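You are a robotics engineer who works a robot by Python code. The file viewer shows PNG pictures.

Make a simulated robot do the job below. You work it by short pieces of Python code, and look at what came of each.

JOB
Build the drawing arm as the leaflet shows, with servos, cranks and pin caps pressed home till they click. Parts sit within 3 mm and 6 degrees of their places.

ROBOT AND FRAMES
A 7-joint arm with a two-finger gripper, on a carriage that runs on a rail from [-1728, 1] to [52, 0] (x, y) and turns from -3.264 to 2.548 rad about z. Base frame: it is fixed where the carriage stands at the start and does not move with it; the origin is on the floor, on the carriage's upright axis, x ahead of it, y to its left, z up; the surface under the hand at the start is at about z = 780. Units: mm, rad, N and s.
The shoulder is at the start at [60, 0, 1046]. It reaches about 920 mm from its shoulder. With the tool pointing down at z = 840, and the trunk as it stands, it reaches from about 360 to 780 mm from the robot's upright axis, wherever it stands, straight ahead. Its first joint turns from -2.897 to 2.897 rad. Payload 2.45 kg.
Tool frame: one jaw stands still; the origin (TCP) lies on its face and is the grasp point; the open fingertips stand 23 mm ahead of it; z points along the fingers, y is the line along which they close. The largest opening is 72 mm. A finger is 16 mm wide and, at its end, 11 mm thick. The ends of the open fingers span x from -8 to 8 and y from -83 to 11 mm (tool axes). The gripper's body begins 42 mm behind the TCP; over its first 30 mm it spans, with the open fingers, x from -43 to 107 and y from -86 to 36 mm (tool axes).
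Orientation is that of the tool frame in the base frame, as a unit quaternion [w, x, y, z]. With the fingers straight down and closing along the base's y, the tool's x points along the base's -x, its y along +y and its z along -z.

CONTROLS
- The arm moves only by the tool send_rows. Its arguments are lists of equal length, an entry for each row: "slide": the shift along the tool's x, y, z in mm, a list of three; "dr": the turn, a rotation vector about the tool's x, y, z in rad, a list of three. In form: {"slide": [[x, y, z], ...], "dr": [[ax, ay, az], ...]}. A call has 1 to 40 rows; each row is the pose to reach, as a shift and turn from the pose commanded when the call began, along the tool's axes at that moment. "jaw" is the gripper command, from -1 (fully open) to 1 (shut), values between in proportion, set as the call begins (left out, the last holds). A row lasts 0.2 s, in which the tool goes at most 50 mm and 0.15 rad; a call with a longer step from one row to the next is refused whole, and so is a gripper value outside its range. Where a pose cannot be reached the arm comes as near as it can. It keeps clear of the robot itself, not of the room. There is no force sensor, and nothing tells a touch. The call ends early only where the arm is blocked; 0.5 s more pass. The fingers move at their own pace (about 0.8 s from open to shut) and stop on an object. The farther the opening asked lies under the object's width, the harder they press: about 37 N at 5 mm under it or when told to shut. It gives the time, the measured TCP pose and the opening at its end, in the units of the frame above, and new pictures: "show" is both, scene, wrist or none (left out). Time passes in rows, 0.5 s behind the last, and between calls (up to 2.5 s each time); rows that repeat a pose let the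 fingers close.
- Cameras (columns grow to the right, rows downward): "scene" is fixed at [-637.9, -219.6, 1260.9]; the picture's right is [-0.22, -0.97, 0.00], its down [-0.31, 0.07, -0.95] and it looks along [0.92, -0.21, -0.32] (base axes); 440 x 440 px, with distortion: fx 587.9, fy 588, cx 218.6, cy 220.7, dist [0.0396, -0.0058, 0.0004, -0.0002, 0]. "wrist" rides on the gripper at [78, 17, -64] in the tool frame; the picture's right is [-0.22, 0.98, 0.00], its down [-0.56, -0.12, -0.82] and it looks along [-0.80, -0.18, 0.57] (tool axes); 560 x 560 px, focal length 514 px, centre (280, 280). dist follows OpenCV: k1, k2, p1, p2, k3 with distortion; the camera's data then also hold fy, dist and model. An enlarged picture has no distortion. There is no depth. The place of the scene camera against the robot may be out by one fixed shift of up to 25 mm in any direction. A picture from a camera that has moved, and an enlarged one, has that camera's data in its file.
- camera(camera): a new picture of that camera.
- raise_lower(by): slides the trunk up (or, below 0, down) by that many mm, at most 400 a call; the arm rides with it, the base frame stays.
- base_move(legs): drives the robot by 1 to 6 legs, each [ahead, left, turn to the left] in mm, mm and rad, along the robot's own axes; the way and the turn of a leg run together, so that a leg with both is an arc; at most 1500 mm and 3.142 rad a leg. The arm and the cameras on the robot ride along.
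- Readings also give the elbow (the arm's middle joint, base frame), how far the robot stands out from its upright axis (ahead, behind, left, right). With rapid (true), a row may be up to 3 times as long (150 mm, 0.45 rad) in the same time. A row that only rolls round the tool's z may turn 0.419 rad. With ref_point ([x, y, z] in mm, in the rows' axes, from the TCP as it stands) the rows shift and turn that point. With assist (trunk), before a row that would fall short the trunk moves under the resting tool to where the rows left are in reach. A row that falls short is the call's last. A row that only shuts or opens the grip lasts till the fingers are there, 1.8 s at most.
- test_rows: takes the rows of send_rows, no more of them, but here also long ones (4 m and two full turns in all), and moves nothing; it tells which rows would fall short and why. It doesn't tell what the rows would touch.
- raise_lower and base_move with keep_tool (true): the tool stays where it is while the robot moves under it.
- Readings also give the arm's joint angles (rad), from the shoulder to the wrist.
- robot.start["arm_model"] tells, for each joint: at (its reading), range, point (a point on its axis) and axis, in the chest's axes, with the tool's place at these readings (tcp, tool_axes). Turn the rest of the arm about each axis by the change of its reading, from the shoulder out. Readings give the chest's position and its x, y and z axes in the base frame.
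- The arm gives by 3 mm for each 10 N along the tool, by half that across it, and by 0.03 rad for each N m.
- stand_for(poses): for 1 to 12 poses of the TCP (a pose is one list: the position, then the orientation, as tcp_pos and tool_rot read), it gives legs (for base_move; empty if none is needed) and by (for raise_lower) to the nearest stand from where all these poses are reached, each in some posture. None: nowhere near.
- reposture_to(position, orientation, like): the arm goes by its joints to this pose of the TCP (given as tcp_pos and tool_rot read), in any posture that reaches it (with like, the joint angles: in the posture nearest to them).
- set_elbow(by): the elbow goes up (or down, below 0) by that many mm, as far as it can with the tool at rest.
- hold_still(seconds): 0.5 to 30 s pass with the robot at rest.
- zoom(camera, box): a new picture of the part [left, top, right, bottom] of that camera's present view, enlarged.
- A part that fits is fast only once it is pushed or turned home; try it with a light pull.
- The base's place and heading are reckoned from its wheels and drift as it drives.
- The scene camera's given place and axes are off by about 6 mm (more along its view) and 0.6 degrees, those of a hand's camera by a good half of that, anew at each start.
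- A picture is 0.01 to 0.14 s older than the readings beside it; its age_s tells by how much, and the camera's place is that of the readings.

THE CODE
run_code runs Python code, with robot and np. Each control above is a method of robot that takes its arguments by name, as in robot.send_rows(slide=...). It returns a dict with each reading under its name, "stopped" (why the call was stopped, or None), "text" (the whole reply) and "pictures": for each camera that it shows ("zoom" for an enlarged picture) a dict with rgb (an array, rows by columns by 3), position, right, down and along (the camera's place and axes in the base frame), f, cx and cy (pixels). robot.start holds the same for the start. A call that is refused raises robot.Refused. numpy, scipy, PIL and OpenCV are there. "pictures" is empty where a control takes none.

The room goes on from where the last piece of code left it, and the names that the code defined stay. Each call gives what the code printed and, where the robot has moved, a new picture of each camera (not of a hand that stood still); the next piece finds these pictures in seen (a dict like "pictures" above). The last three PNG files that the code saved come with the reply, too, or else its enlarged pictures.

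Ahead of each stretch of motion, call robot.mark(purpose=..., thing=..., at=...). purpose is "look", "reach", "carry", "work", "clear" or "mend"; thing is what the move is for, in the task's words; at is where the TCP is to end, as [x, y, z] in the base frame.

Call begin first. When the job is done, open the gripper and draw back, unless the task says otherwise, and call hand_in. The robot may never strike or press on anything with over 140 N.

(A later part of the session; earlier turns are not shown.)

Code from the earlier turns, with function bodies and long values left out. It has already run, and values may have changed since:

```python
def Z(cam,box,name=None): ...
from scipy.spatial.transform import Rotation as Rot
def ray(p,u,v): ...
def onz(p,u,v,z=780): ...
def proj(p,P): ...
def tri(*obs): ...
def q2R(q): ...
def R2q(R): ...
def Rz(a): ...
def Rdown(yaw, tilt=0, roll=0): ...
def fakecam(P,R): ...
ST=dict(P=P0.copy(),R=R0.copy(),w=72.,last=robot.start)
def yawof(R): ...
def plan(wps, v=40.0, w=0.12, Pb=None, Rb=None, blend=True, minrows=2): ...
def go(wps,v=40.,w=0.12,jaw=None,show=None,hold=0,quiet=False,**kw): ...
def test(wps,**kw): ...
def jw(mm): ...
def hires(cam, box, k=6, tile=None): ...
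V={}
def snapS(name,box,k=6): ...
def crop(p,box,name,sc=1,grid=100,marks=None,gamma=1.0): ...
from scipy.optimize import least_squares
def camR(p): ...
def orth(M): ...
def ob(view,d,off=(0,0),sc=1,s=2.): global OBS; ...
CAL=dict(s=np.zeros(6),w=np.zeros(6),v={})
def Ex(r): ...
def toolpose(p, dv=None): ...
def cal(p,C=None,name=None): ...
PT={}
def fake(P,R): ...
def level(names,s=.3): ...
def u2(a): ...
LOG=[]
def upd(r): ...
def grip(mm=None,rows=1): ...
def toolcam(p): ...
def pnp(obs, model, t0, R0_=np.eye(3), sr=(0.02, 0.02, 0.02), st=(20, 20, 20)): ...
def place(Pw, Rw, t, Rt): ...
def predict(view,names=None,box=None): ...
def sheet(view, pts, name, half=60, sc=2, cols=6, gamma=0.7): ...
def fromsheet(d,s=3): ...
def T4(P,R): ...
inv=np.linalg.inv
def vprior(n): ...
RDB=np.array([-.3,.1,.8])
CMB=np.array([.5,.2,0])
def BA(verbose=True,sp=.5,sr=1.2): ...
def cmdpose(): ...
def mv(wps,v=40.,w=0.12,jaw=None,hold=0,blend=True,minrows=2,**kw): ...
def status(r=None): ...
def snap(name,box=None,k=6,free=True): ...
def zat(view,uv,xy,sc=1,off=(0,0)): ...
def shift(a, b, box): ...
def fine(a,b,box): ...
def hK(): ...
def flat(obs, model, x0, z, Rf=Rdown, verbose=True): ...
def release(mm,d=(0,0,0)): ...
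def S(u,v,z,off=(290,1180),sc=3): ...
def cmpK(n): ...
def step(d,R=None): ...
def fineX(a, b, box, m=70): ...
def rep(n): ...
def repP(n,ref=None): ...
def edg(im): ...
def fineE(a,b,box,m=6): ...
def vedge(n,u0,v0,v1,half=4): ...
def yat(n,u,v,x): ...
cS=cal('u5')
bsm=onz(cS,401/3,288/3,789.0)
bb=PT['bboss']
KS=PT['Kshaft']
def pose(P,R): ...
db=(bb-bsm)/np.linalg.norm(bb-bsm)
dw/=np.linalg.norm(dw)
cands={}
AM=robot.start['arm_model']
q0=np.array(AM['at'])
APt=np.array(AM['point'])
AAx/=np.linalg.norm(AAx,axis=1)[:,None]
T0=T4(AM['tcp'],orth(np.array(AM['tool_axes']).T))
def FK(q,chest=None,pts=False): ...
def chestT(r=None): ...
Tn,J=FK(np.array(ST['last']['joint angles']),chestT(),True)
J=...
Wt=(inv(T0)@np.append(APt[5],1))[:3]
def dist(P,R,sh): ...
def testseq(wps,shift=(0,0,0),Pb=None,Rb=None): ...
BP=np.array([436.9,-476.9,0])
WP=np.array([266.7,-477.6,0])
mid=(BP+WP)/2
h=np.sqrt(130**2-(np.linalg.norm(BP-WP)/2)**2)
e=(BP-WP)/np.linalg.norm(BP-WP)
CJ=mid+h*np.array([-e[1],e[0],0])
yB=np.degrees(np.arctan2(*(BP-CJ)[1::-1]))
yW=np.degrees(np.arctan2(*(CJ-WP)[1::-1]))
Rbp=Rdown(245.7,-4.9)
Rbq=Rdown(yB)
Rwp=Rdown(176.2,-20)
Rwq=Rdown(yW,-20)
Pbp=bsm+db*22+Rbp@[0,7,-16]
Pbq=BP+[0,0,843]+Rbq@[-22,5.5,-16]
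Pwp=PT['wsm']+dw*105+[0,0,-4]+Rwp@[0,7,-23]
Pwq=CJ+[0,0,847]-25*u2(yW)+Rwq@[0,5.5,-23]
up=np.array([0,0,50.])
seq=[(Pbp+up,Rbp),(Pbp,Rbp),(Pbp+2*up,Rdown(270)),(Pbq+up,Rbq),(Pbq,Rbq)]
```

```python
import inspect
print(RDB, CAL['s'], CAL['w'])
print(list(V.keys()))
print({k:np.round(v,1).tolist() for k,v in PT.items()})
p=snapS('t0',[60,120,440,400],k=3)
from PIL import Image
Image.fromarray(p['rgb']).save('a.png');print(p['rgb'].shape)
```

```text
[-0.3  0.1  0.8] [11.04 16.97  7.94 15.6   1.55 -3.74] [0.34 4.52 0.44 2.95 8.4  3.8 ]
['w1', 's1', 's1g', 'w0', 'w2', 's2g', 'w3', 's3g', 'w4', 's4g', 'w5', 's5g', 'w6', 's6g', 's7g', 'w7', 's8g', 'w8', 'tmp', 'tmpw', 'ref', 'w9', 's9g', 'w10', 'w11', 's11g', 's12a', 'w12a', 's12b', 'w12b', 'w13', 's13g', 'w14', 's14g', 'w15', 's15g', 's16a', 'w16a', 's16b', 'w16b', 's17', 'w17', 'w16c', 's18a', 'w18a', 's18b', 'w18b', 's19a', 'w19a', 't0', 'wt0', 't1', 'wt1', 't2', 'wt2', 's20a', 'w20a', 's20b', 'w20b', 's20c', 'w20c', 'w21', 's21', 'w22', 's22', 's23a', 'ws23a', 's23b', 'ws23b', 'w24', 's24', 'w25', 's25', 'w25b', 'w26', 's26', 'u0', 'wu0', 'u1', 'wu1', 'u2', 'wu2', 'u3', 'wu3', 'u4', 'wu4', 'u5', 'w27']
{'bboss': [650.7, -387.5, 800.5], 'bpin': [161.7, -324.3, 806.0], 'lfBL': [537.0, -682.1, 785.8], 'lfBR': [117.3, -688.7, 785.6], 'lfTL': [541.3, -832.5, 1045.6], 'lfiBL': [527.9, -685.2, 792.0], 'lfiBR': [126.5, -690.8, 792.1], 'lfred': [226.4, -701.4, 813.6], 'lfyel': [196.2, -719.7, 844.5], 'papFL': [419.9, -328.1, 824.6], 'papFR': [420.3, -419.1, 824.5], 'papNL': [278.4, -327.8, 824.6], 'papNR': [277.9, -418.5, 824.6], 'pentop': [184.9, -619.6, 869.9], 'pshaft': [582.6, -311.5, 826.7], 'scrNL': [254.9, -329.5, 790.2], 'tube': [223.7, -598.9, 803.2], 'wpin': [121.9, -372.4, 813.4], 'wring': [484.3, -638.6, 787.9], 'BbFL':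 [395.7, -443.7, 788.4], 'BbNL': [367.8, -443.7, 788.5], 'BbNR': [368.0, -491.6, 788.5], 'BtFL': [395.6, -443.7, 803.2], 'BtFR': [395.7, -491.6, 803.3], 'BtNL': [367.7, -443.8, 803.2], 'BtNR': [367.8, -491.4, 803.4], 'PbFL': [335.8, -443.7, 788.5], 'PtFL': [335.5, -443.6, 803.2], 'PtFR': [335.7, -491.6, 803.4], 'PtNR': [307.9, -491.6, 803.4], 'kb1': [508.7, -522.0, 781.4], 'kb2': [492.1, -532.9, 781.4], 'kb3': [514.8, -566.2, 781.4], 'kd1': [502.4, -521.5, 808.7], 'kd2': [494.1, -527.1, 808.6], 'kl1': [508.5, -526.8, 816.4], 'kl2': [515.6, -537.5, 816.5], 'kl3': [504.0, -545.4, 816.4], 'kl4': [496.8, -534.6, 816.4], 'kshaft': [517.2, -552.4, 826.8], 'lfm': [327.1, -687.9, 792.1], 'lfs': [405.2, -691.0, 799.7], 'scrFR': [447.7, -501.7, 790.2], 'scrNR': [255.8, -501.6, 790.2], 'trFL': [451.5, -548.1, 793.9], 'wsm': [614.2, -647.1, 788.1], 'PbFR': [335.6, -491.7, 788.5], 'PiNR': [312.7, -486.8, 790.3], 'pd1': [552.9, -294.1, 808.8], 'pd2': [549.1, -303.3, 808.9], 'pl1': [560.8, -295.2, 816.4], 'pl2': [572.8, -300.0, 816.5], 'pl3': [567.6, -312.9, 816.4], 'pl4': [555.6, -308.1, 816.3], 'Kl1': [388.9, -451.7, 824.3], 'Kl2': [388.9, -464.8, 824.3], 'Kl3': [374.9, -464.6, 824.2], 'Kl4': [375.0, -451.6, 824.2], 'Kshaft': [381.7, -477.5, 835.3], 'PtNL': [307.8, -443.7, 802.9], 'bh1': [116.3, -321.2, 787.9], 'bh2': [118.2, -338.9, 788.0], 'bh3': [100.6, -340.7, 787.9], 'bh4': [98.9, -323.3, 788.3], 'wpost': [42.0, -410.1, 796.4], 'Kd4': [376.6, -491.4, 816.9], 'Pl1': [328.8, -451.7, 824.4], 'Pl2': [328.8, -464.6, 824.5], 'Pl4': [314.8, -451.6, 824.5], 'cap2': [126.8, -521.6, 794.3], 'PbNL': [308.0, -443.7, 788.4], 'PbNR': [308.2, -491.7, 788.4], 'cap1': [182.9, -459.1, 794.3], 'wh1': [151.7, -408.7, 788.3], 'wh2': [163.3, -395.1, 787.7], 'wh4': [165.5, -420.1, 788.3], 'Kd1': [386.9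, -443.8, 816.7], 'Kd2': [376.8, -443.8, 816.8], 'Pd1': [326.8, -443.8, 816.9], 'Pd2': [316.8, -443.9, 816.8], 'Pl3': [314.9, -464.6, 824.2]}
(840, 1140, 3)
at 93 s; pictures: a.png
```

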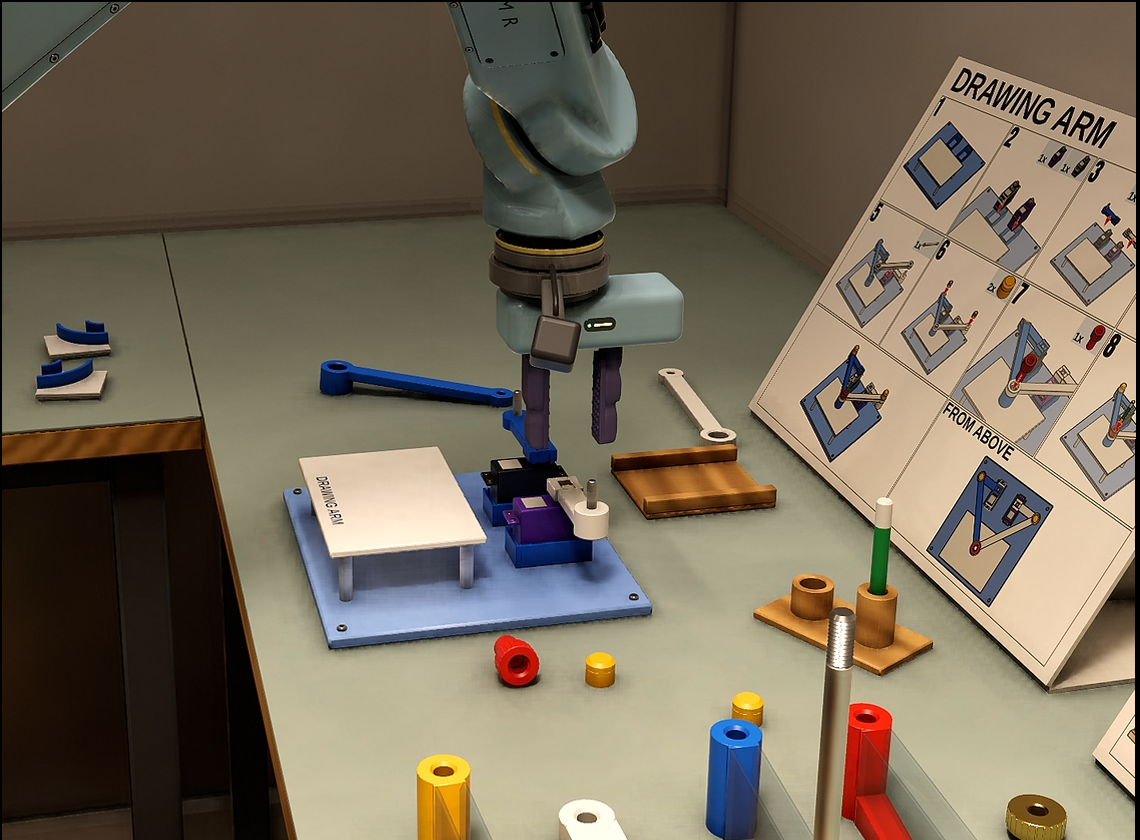

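```python
robot.mark(purpose='reach',thing='blue link',at=[float(x) for x in Pbp])
r0=ST['last'];P0_=ST['P'].copy();Pr0_=ST['Pr'].copy()
r=upd(robot.base_move(legs=[[54,0,0]]))
print(r['text'])
dB=np.array(r['robot x, y, heading'])-np.array(r0['robot x, y, heading']);print(dB, ST['P']-P0_, ST['Pr']-Pr0_, np.array(r['chest position'])-r0['chest position'])
```

```text
clock: 94.3
tcp_pos: [374.9, -465.0, 884.1]
tool_rot: [0.003, 0.001, 1.0, -0.002]
gripper_width: 29.8
joint angles: [1.401, 0.846, 0.515, 1.738, -0.81, 0.826, -0.782]
elbow: [184.5, -316.7, 1290.6]
trunk travel left (down, up): [-528.0, 62.0]
robot x, y, heading: [48.5, 3.0, -0.003]
stands out: [386.0, 1988.0, 219.0, 543.0]
chest position: [50.7, 0.1, 1045.7]
chest axes: [[1.0, 0.0017, 0.0], [-0.0017, 1.0, 0.0], [0.0, 0.0, 1.0]]
[52.3  3.9 -0. ] [52.01 -0.36  0.42] [52.2  1.4 -0.9] [50.5  1.1  1.1]
at 94 s; pictures: scene, wrist
```

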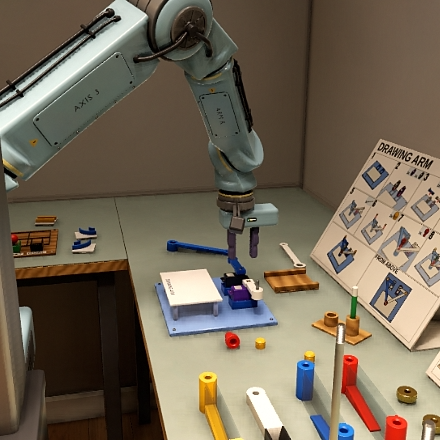

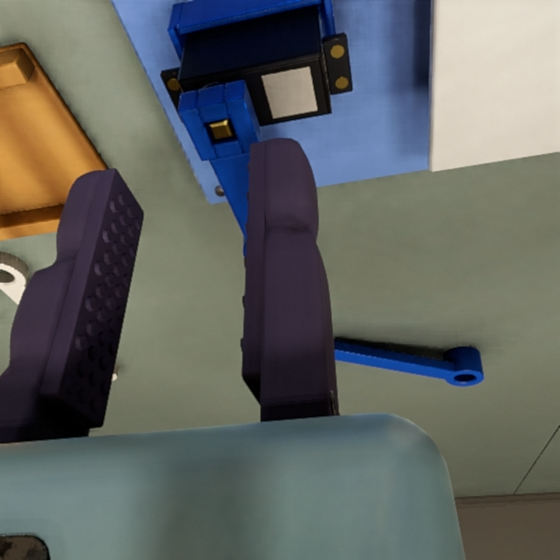

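```python
C_old=ST['C'].copy()
ST['C'][:3,3]+=np.array([52.0,0.3,0]);ST['C'][:3,:3]=Rz(-0.1)@ST['C'][:3,:3] if False else ST['C'][:3,:3]
p=snap('w28',[0,0,560,440]);snapS('s28',[160,180,320,320])
c=cal('w28')
for k in ['Kl1','Kl2','Kl3','Kl4','papFR','bboss','Kshaft','scrFR','Kd1','Kd2']:print(k,proj(c,PT[k]))
crop(V['w28'],[900,0,2900,1300],'a.png',.6,marks=[proj(c,PT[k]) for k in ['Kl1','Kl2','Kl3','Kl4','papFR','bboss','Kshaft','scrFR','Kd1','Kd2']]);None
```

```text
Kl1 [1902.89  639.03]
Kl2 [1635.02  687.76]
Kl3 [1568.01  431.92]
Kl4 [1856.1   375.49]
papFR [2593.54 1011.6 ]
bboss [2789.71 2263.21]
Kshaft [1324.07  765.35]
scrFR [1322.13 1142.9 ]
Kd1 [2053.    473.76]
Kd2 [2027.78  280.69]
a.png offset (900, 0) scale 0.6
at 94 s; pictures: a.png
```

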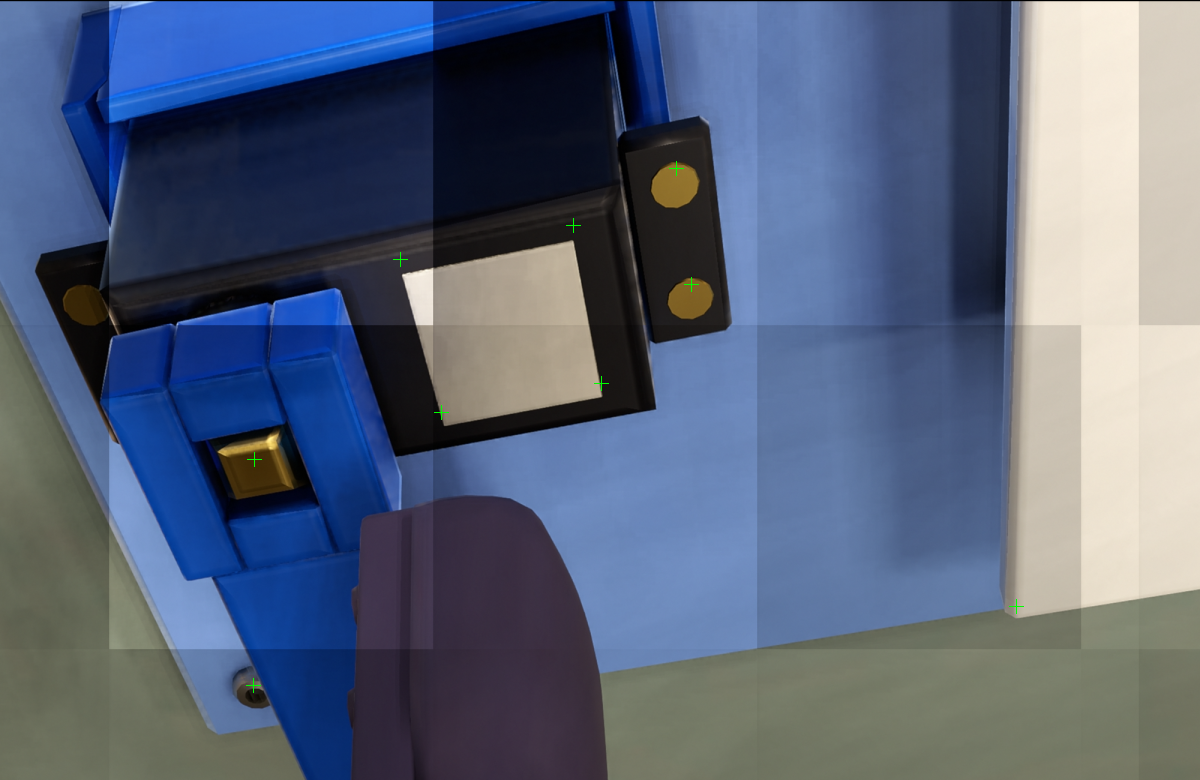

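```python
def resect(view,d,off=(0,0),sc=1,sr=3e-3,pts=None):
    # small correction (world translation, rotation vec about tool point) of a wrist view from landmarks
    c=cal(view);pts=pts or PT
    X=np.array([pts[k] for k in d]);uv=np.array(list(d.values()))/sc+off
    def camx(x):
        q=dict(c);Rr=Ex(x[3:]);q['position']=c['P']+x[:3]+Rr@(c['position']-c['P'])
        for k in('right','down','along'):q[k]=Rr@c[k]
        return q
    def res(x): return np.concatenate([((proj(camx(x),X)-uv)/2.5).ravel(),x[:3]/3,x[3:]/sr])
    s=least_squares(res,np.zeros(6),loss='soft_l1',f_scale=2)
    sd=np.sqrt(np.diag(np.linalg.inv(s.jac.T@s.jac)))
    print('shift',s.x[:3],'rot mrad',s.x[3:]*1e3,'sd',sd[:3],sd[3:]*1e3,'\nres',(s.fun[:-6]*2.5).round(0));print('true tool',c['P']+s.x[:3],'yaw',yawof(Ex(s.x[3:])@c['R']))
    return s.x
d=dict(Kl4=(573,240),Kl3=(402,274),Kl2=(443,425),Kl1=(602,397),Kd2=(675,185),Kd1=(691,298),papFR=(1017,617),scrFR=(254,692))
x=resect('w28',d,(900,0),.6)
print(cal('w28')['P'],cmdpose()[0],ST['P'],ST['Pr']+RDB, yawof(C_old[:3,:3]), yawof(ST['R']), yawof(ST['Rr']))
crop(V['w28'],[1950,1900,3050,2450],'a.png',1,marks=[proj(c,PT['bboss'])]);None
```

```text
shift [-1.09  0.19 -0.35] rot mrad [-0.29 -1.49 -0.79] sd [0.24 0.15 0.38] [2.11 2.21 1.6 ] 
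res [ 1.  1. -0.  0. -2.  1. -0. -1.  2. -3.  1. -1. -4.  0.  1.  1.]
true tool [ 373.16 -464.91  884.79] yaw 179.80166004967725
[ 374.25 -465.11  885.14] [ 374.3 -465.2  885. ] [ 373.85 -465.22  885.52] [ 374.6 -464.9  884.9] 179.8870406350215 179.80702149371717 179.8860954569572
a.png offset (1950, 1900) scale 1
at 94 s; pictures: a.png
```

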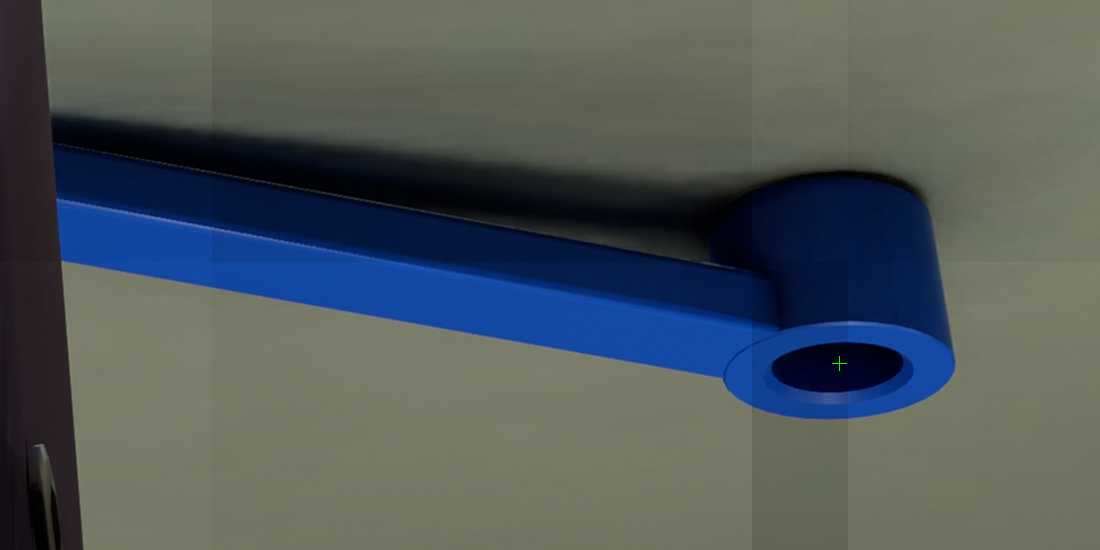

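```python
print('before move: true-cmd', cal('w27')['P']-(V['w27']['cmd'][:3,3]+CMB), V['w27']['cmd'][:3,3], C_old[:3,3])
OFFW=np.array([-1.0,0.1,0.])
_hires0=hires
def hires(cam,box,k=6,tile=None):
    p=_hires0(cam,box,k,tile)
    if cam=='wrist': p['position']=np.array(p['position'])+OFFW
    return p
def upd(r):
    ST['Pr']=np.array(r['tcp_pos'])+OFFW;ST['Rr']=q2R(r['tool_rot']);ST['w']=r['gripper_width'];ST['last']=r
    pw=r['pictures'].get('wrist') or robot.camera(camera='wrist')['pictures']['wrist']
    ST['P'],ST['R']=toolpose(pw);ST['P']=ST['P']+OFFW
    LOG.append((ST['P'].copy(),ST['R'].copy(),ST['Pr'].copy(),ST['Rr'].copy()))
    return r
V['w28']['position']=np.array(V['w28']['position'])+OFFW;V['w28']['P']=V['w28']['P']+OFFW;V['w28']['rd']=(V['w28']['rd'][0]+OFFW,V['w28']['rd'][1])
ST['P']=ST['P']+OFFW;ST['Pr']=ST['Pr']+OFFW
ST['C'][:3,3]+=OFFW;ST['C'][:3,:3]=Rz(-0.05)@ST['C'][:3,:3];V['w28']['cmd']=ST['C'].copy();CAL['v']['w28']=vprior('w28')
ob('w28',d,(900,0),.6);ob('w28',{'bboss':(839,369)},(1950,1900),1,4)
print(cmdpose(), cal('w28')['P'])
print(Pbp,Rbp,yawof(Rbp),Pbq,Rbq, bsm, db)
c=cal('w28')
# bar width from this view
for uv in [(60,200),(60,262),(700,320),(700,373)]:
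    u,v=1950+uv[0],1900+uv[1]
    o,dd=ray(c,u,v)
    n=np.cross(np.array(PT['bboss'])-bsm,np.cross([0,0,1],np.array(PT['bboss'])-bsm));n/=np.linalg.norm(n)
    X=o+dd*((bsm-o)@n)/(dd@n);e=(np.array(PT['bboss'])-bsm);e/=np.linalg.norm(e);print(X,(X-bsm)@e,(X-bsm)@np.cross(n,e))
```

```text
before move: true-cmd [-0.32 -0.01  0.2 ] [ 321.8 -465.7  885. ] [ 321.8 -465.7  885. ]
(array([ 373.3, -465.1,  885. ]), array([[-1.  ,  0.  ,  0.01],
       [ 0.  ,  1.  , -0.  ],
       [-0.01, -0.  , -1.  ]])) [ 373.25 -465.01  885.14]
[ 599.5  -483.78  806.89] [[-0.41 -0.91  0.04]
 [-0.91  0.41  0.08]
 [-0.09  0.   -1.  ]] -114.30000000000003 [ 418.29 -463.95  859.  ] [[ 0.66 -0.75  0.  ]
 [-0.75 -0.66  0.  ]
 [ 0.    0.   -1.  ]] [ 597.42 -505.39  789.  ] [0.41 0.91 0.09]
[ 604.76 -472.36  791.95] 33.25173982044521 6.902897715372124
[ 619.58 -474.3   792.33] 37.60509780059845 -7.400223478030951
[ 637.76 -403.28  798.76] 110.09508416607781 5.267163090708278
[ 651.79 -402.86  799.31] 116.28241975716391 -7.3375923218597645
at 94 s; pictures: none, as the robot has not moved
```

```python
Ph=Pbp-22*Rbp[:,2]+1.5*Rbp[:,1]
wps=[(np.array([470,-470,892.]),Rdown(205,-1.5)),(np.array([575,-482,865.]),Rdown(238,-4.2)),(Ph,Rbp)]
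Pb,Rb=cmdpose();test(wps,Pb=Pb,Rb=Rb)
robot.mark(purpose='reach',thing='blue link',at=[float(x) for x in Pbp])
r=mv(wps,v=35,w=0.13,jaw=jw(26),hold=1)
snap('w29',[0,0,560,440]);snapS('s29',[160,200,320,300])
crop(V['w29'],[0,0,3360,2640],'a.png',.35);None
```

```text
12 every row is in reach
12 rows t 97.1 cmd [ 597.35 -484.88  828.81] meas [ 596.64 -485.78  826.81] err [-0.71 -0.9  -2.  ] roterr [-1.3  0.8 -2.9] yaw -114.46 w 25.6 q [1.04, 1.31, 0.65, 0.88, -0.99, 1.34, -2.05] 
a.png offset (0, 0) scale 0.35
at 97 s; pictures: scene, wrist, a.png
```

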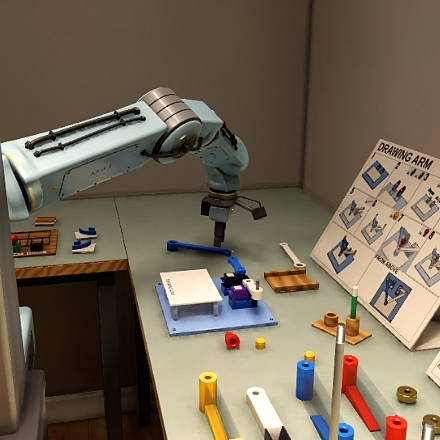

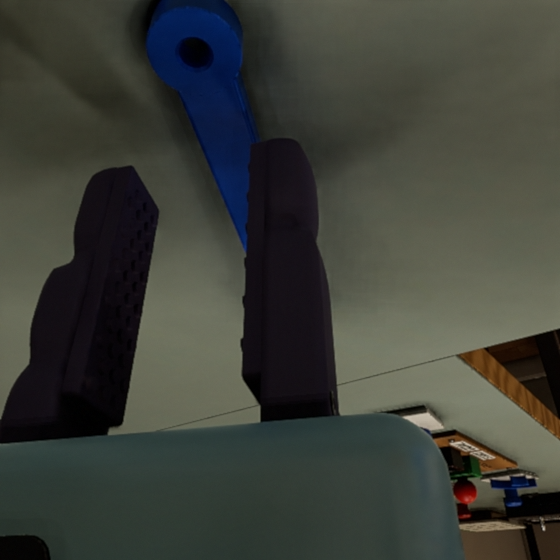

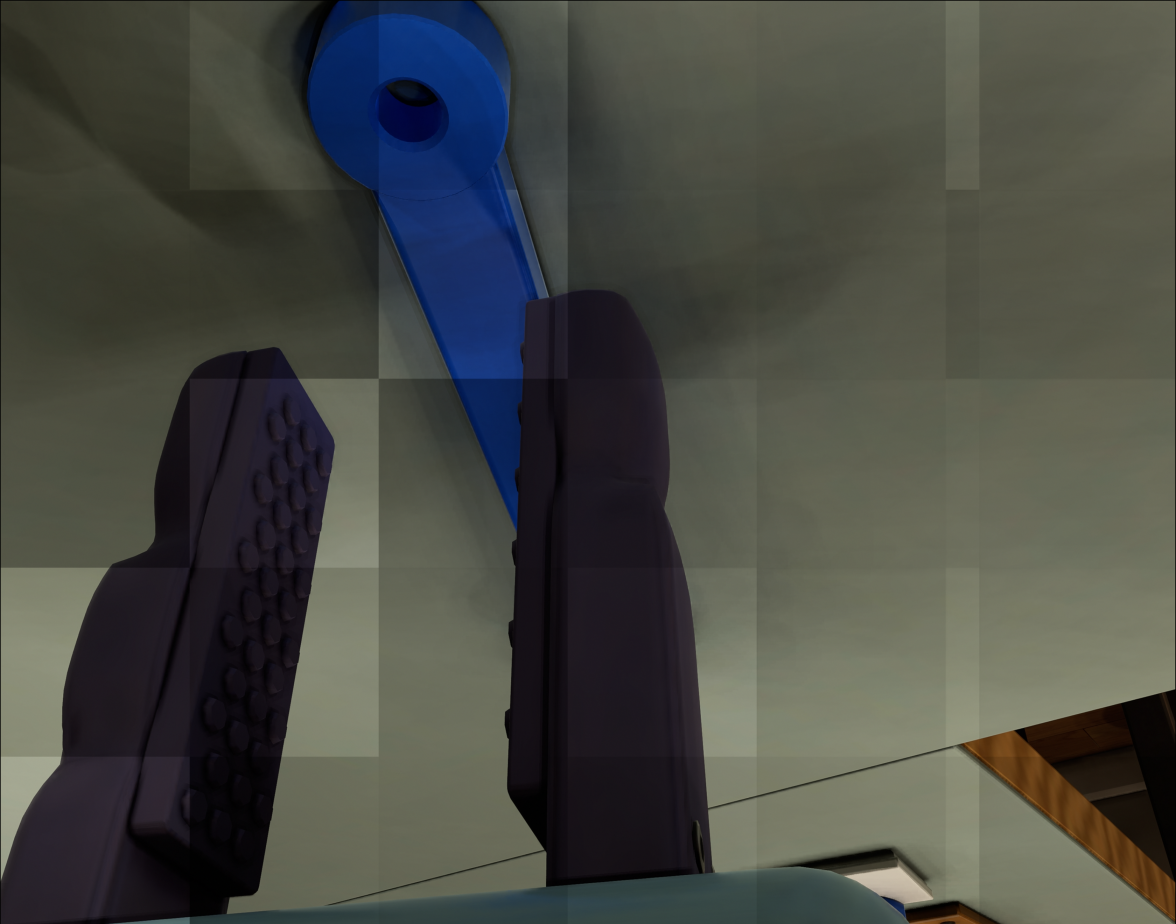

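```python
c=cal('w29')
def circ(C,r,n=(0,0,1),N=60):
    n=np.array(n,float);n/=np.linalg.norm(n);a=np.cross(n,[1,0,0] if abs(n[0])<.9 else [0,1,0]);a/=np.linalg.norm(a);b=np.cross(n,a)
    t=np.linspace(0,2*np.pi,N+1);return np.array(C)+r*(np.cos(t)[:,None]*a+np.sin(t)[:,None]*b)
crop(V['w29'],[750,0,1750,1000],'a.png',1,gamma=.7)
crop(V['s29'],[0,150,600,450],'b.png',2,gamma=.8);print(proj(c,bsm),c['P'],proj(cal('s29'),bsm),proj(cal('s29'),PT['bboss']))
```

```text
a.png offset (750, 0) scale 1
b.png offset (0, 150) scale 2
[1151.66  349.02] [ 596.88 -485.48  827.48] [403.3  305.69] [ 75.64 253.16]
at 97 s; pictures: a.png, b.png
```

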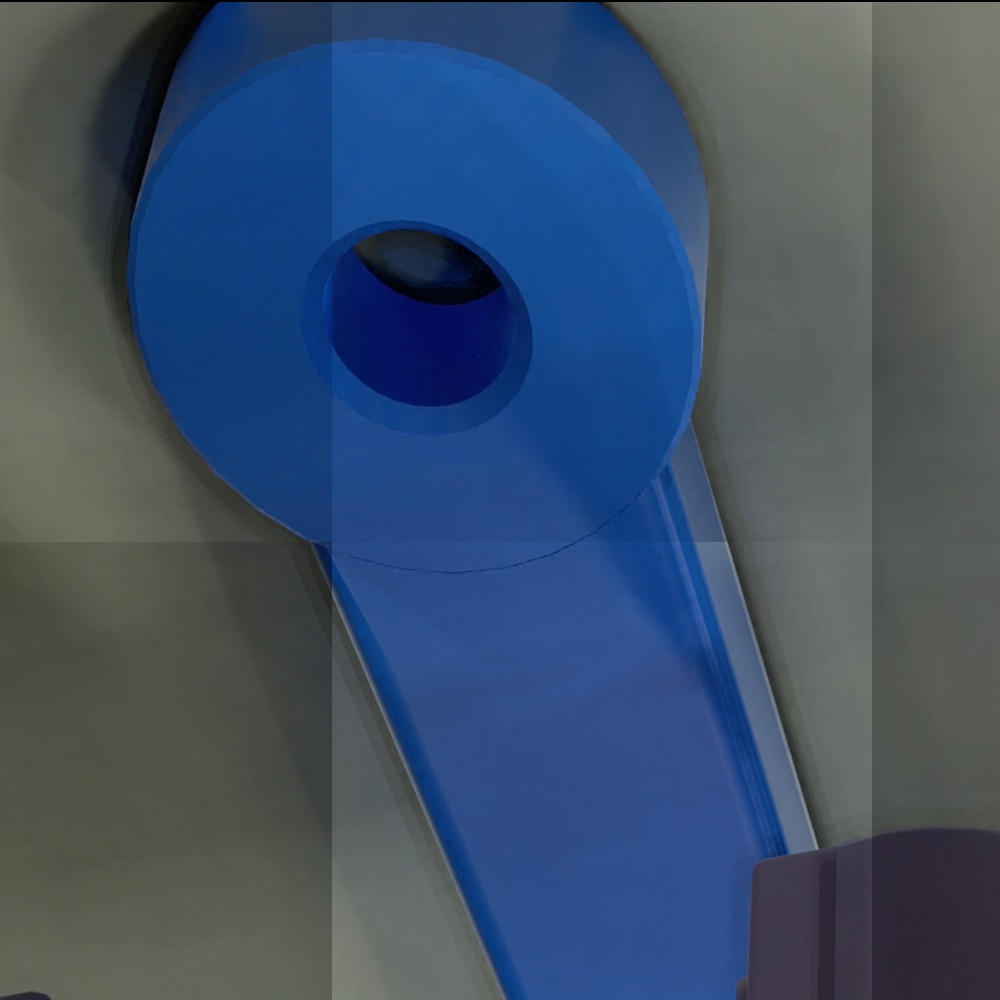

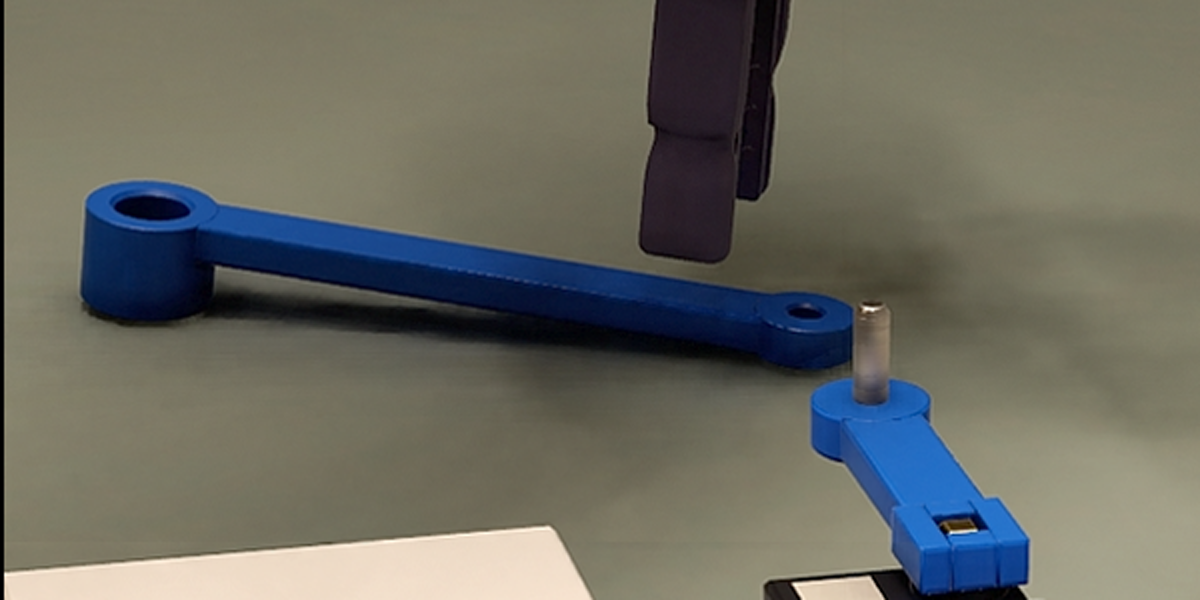

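```python
def onplane(c,u,v,P0,n):
    o,d=ray(c,u,v);return o+d*((np.array(P0)-o)@n)/(d@n)
def fitcirc(c,pts,P0,n,off=(0,0),sc=1):
    n=np.array(n,float);X=np.array([onplane(c,off[0]+u/sc,off[1]+v/sc,P0,n) for u,v in pts])
    a=np.cross(n,[1,0,0] if abs(n[0])<.9 else [0,1,0]);a/=np.linalg.norm(a);b=np.cross(n,a);m=X.mean(0);Y=np.c_[(X-m)@a,(X-m)@b]
    s=np.linalg.lstsq(np.c_[2*Y,np.ones(len(Y))],(Y**2).sum(1),rcond=None)[0];rr=np.sqrt(s[2]+s[0]**2+s[1]**2)
    C=m+s[0]*a+s[1]*b;print('centre',C,'D %.2f'%(2*rr),'res',(np.linalg.norm(X-C,axis=1)-rr).round(2));return C,rr
e=np.array(PT['bboss'])-bsm;e/=np.linalg.norm(e);s_=np.cross([0,0,1],e);s_/=np.linalg.norm(s_);nb=np.cross(e,s_)
C1,_=fitcirc(c,[(130,270),(380,38),(700,350),(460,573),(213,472),(624,156)],bsm,nb,(750,0))
C2,_=fitcirc(c,[(302,310),(400,220),(532,345),(432,435)],bsm,nb,(750,0))
C3,_=fitcirc(c,[(330,310),(410,229),(512,335),(430,406)],bsm-.7*nb,nb,(750,0))
for uv in [(316,545),(503,995),(668,470),(788,852)]:
    X=onplane(c,750+uv[0],uv[1],bsm-.4*nb,nb);print(X,(X-C2)@e,(X-C2)@s_)
# scene ray
X,err=tri((c,*proj(c,C2)),(cal('s29'),806/2,150+311/2))[:2];print(X,err)
print(tri((cal('w28'),1950+839,1900+369),(cal('s29'),151/2,150+205/2)))
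```

```text
centre [ 596.4  -505.67  788.94] D 19.75 res [-0.08  0.08  0.01  0.    0.05 -0.06]
centre [ 596.49 -505.55  788.95] D 8.00 res [-0.02  0.02 -0.01  0.01]
centre [ 596.46 -505.44  788.26] D 6.48 res [-0.07  0.07 -0.07  0.07]
[ 605.76 -501.5   789.22] 7.497239081800267 -6.779110386097559
[ 615.36 -481.14  791.22] 30.094084859885864 -7.145715401604896
[ 593.21 -495.97  789.21] 7.369356866701917 6.929683505339579
[ 600.66 -479.75  790.8 ] 25.291628850368426 6.817243557727518
[ 596.6  -505.33  789.17] [0.32, 0.32]
(array([ 650.74, -387.41,  800.78]), [0.0, 0.0])
at 97 s; pictures: none, as the robot has not moved
```

```python
bsm=np.array([596.5,-505.5,789.]);e=np.array([650.7,-387.4,800.3])-bsm;e/=np.linalg.norm(e)
az=np.degrees(np.arctan2(e[1],e[0]));Rbp=Rdown(az+180,-4.9);print(az,Rbp[:,0],e)
Pbp=bsm+22*e-17*Rbp[:,2]+8.0*Rbp[:,1]
err=np.array([-.5,-.6,-1.4])
print(Pbp,Rbp.T@(Pbp-c['P']))
robot.mark(purpose='reach',thing='blue link',at=[float(x) for x in Pbp])
r=mv([(Pbp-err,Rbp)],v=10,hold=1)
snap('w30',[0,0,400,300]);snapS('s30',[200,230,260,275])
crop(V['w30'],[0,0,2400,1800],'a.png',.45,gamma=.7);crop(V['s30'],[0,0,360,270],'b.png',3,gamma=.8);None
```

```text
65.34804285763062 [-0.42 -0.91 -0.09] [0.42 0.91 0.09]
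[ 597.77 -483.56  807.84] [-0.43 -0.   19.74]
5 rows t 98.5 cmd [ 598.27 -482.96  809.24] meas [ 597.45 -482.34  808.79] err [-0.82  0.62 -0.45] roterr [-1.5  1.3  1.1] yaw -114.59 w 25.6 q [1.04, 1.34, 0.67, 0.88, -1.02, 1.32, -2.03] 
a.png offset (0, 0) scale 0.45
b.png offset (0, 0) scale 3
at 99 s; pictures: scene, wrist, a.png, b.png
```

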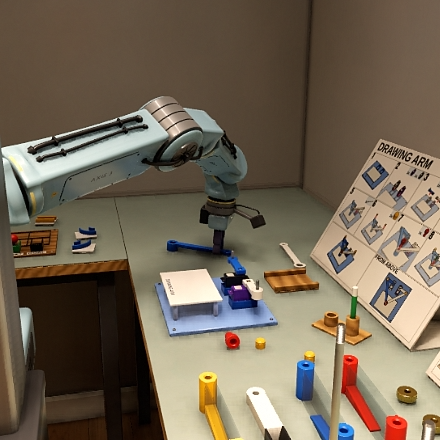

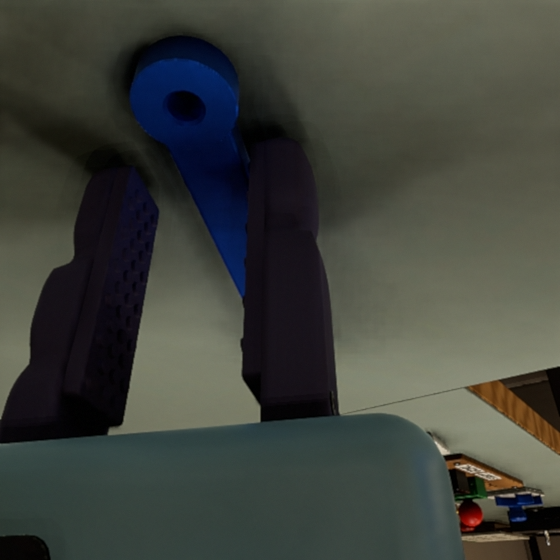

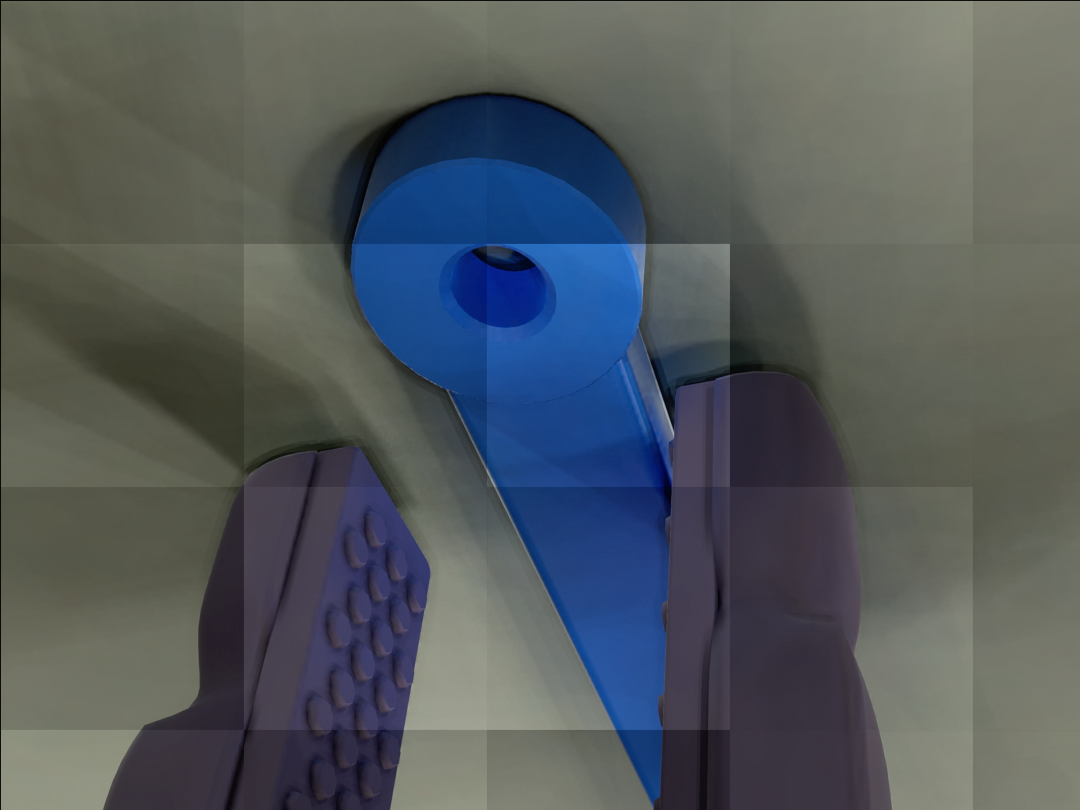

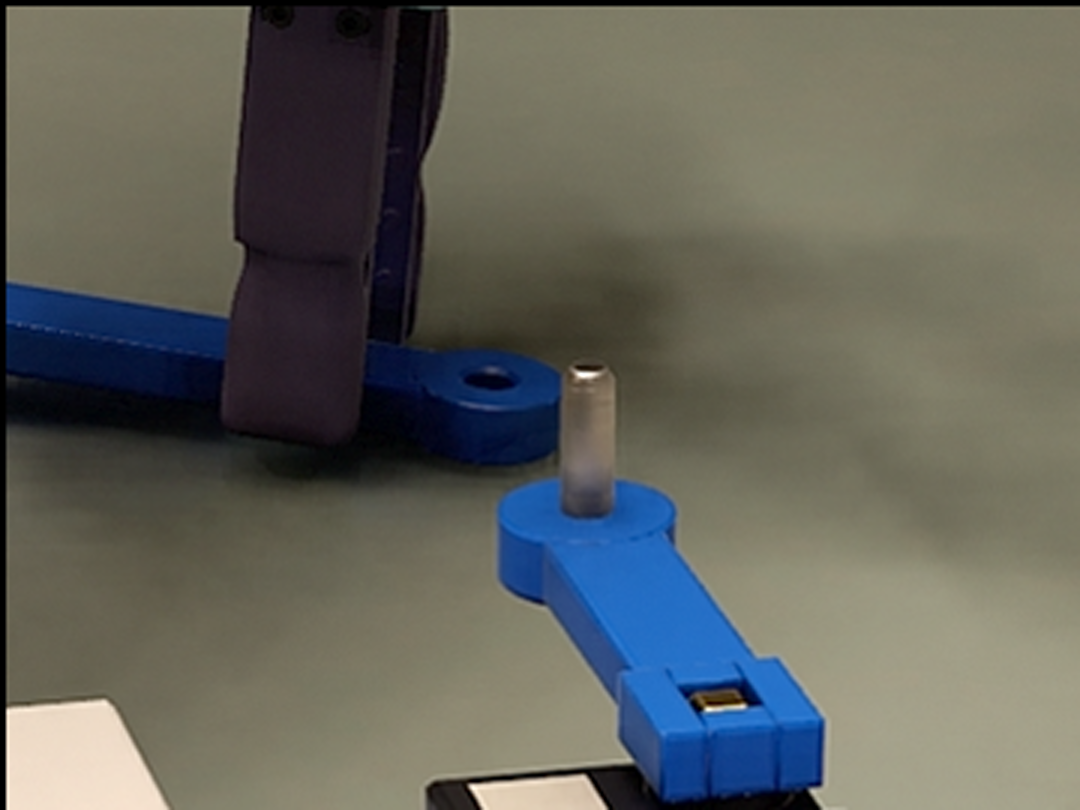

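```python
ct=toolcam('w30');c=cal('w30')
for z in (16,17,18):
    fitcirc(ct,[(351,262),(478,157),(643,297),(520,404),(393,355),(590,202)],[0,0,z],[0,0,1.],(0,0),.45)
fitcirc(ct,[(440,287),(490,245),(556,297),(508,338)],[0,0,17],[0,0,1.],(0,0),.45)
print(c['R'].T@(bsm-c['P']))
print(tri((cal('w29'),750+417,327),(c,498/.45,291/.45),(cal('s30'),489/3,378/3)))
```

```text
centre [23.76 -7.18 16.  ] D 19.46 res [-0.05  0.1   0.06 -0.01  0.02 -0.13]
centre [23.08 -7.54 17.  ] D 19.71 res [-0.05  0.1   0.06 -0.01  0.02 -0.13]
centre [22.41 -7.9  18.  ] D 19.95 res [-0.05  0.1   0.06 -0.02  0.02 -0.13]
centre [22.98 -7.57 17.  ] D 7.70 res [ 0.09 -0.09  0.09 -0.09]
[22.97 -8.45 18.08]
(array([ 596.31, -505.16,  789.22]), [0.58, 0.34, 0.36])
at 99 s; pictures: none, as the robot has not moved
```

```python
r=grip()
snap('w31',[0,0,400,300],free=False);snapS('s31',[160,230,260,275])
crop(V['w31'],[600,150,1800,1350],'a.png',.8,gamma=.7);crop(V['s31'],[0,0,600,270],'b.png',2,gamma=.8);None
```

```text
t 99.3 cmd [ 598.27 -482.96  809.24] meas [ 597.37 -482.5   808.76] err [-0.89  0.47 -0.49] roterr [-1.2  1.1  0.7] yaw -114.62 w 12.7 q [1.04, 1.34, 0.67, 0.88, -1.02, 1.32, -2.03] 
a.png offset (600, 150) scale 0.8
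b.png offset (0, 0) scale 2
at 99 s; pictures: scene, wrist, a.png, b.png
```

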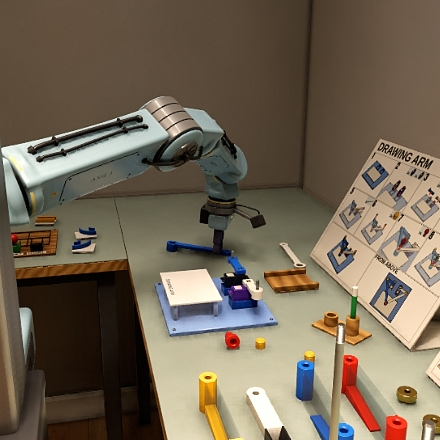

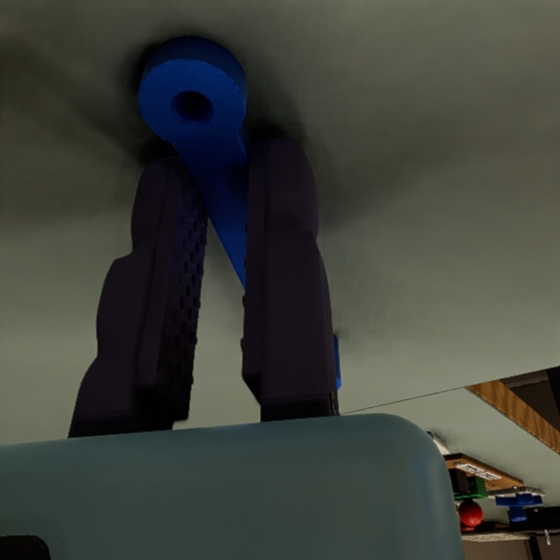

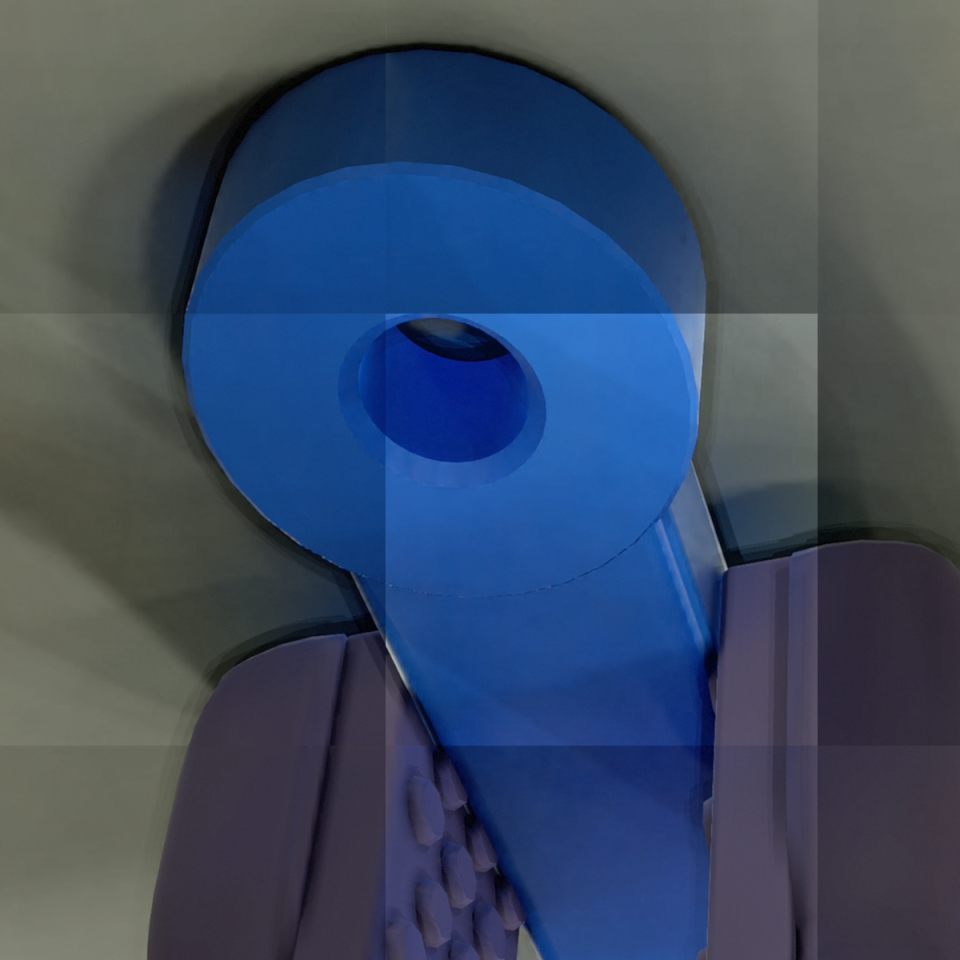

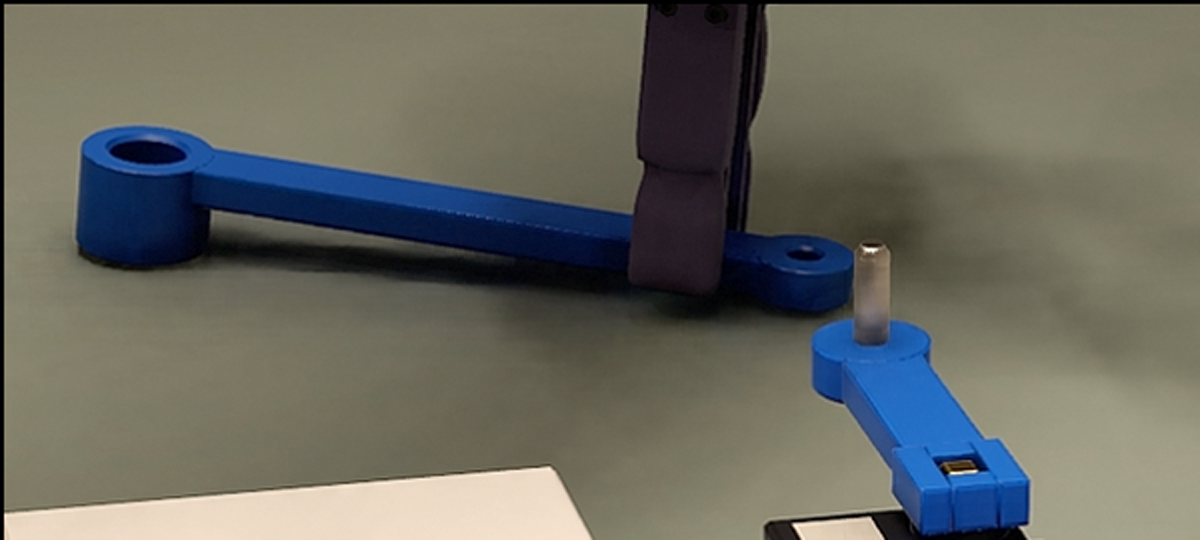

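```python
ct=toolcam('w31');c=cal('w31')
for z in (17,17.5,18):
    Cc,_=fitcirc(ct,[(339,385),(425,310),(546,410),(462,487)],[0,0,z],[0,0,1.],(600,150),.8)
    fitcirc(ct,[(183,355),(400,161),(699,410),(480,597),(268,515),(600,232)],[0,0,z+.4],[0,0,1.],(600,150),.8)
hB=np.array([22.7,-6.3,17.5])
hB[:2]=fitcirc(ct,[(339,385),(425,310),(546,410),(462,487)],[0,0,17.5],[0,0,1.],(600,150),.8)[0][:2]
# link direction in tool: left top edge of the bar
for uv in [(355,575),(540,957)]:
    print(onplane(ct,600+uv[0]/.8,150+uv[1]/.8,[0,0,17.9],np.array([0,0,1.])))
cs=cal('s31');Bo=onz(cs,147/2,149/2,800.4);print(Bo,c['R'].T@(Bo-c['P']))
print(BP,WP,CJ,yB,hB)
Rbq=Rdown(yB);Pbq=np.array([BP[0],BP[1],843.])-Rbq@hB;print(Pbq)
Pb,Rb=cmdpose()
wps=[(Pb+[-4,1,25],Rb),(np.array([530,-472,880.]),Rdown(272,-3)),(Pbq+[12,-1,31],Rdown(yB-4)),(Pbq+[0,0,28],Rbq)]
test(wps,Pb=Pb,Rb=Rb,v=30,w=.12)
```

```text
centre [22.64 -6.18 17.  ] D 7.99 res [-0.04  0.04 -0.04  0.03]
centre [22.54 -6.2  17.4 ] D 19.63 res [ 0.06  0.07  0.04  0.06 -0.12 -0.12]
centre [22.3  -6.35 17.5 ] D 8.04 res [-0.04  0.04 -0.04  0.03]
centre [22.2  -6.37 17.9 ] D 19.75 res [ 0.06  0.07  0.04  0.06 -0.12 -0.12]
centre [21.96 -6.53 18.  ] D 8.09 res [-0.04  0.04 -0.04  0.04]
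centre [21.86 -6.55 18.4 ] D 19.87 res [ 0.06  0.07  0.04  0.06 -0.12 -0.12]
centre [22.3  -6.35 17.5 ] D 8.04 res [-0.04  0.04 -0.04  0.03]
[ 14.72 -13.06  17.9 ]
[ -9.96 -13.14  17.9 ]
[ 649.8  -386.56  800.4 ] [-107.95   -7.87   17.6 ]
[ 436.9 -476.9    0. ] [ 266.7 -477.6    0. ] [ 351.4  -378.98    0.  ] -48.87344233170165 [22.3  -6.35 17.5 ]
[ 417.45 -464.28  860.5 ]
12 every row is in reach
at 99 s; pictures: scene, wrist
```

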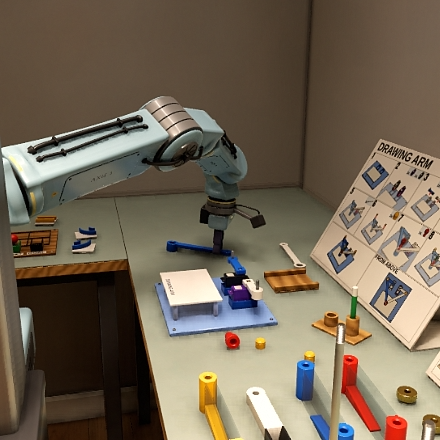

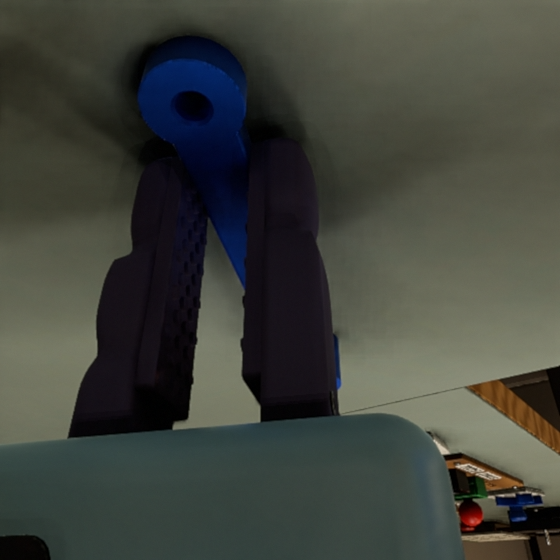

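```python
hB=np.array([22.35,-6.33,17.4]);Pbq=np.array([BP[0],BP[1],843.])-Rbq@hB
wps=[(Pb+[-4,1,25],Rb),(np.array([530,-472,882.]),Rdown(272,-3)),(Pbq+[13,-1,27],Rbq)]
robot.mark(purpose='carry',thing='blue link',at=[float(x) for x in Pbq])
r=mv(wps,v=28,w=.11,hold=1)
snap('w32',[0,0,560,440]);snapS('s32',[160,225,290,320])
crop(V['w32'],[0,0,3360,2640],'a.png',.35,gamma=.8);crop(V['s32'],[0,0,780,570],'b.png',1.5,gamma=.8);None
```

```text
14 rows t 102.5 cmd [ 430.43 -465.23  887.4 ] meas [ 430.21 -466.66  888.25] err [-0.22 -1.43  0.85] roterr [ 4.   2.8 -3. ] yaw -49.05 w 12.7 q [1.47, 1.01, 0.84, 1.6, -1.19, 1.12, -2.9] 
a.png offset (0, 0) scale 0.35
b.png offset (0, 0) scale 1.5
at 103 s; pictures: scene, wrist, a.png, b.png
```

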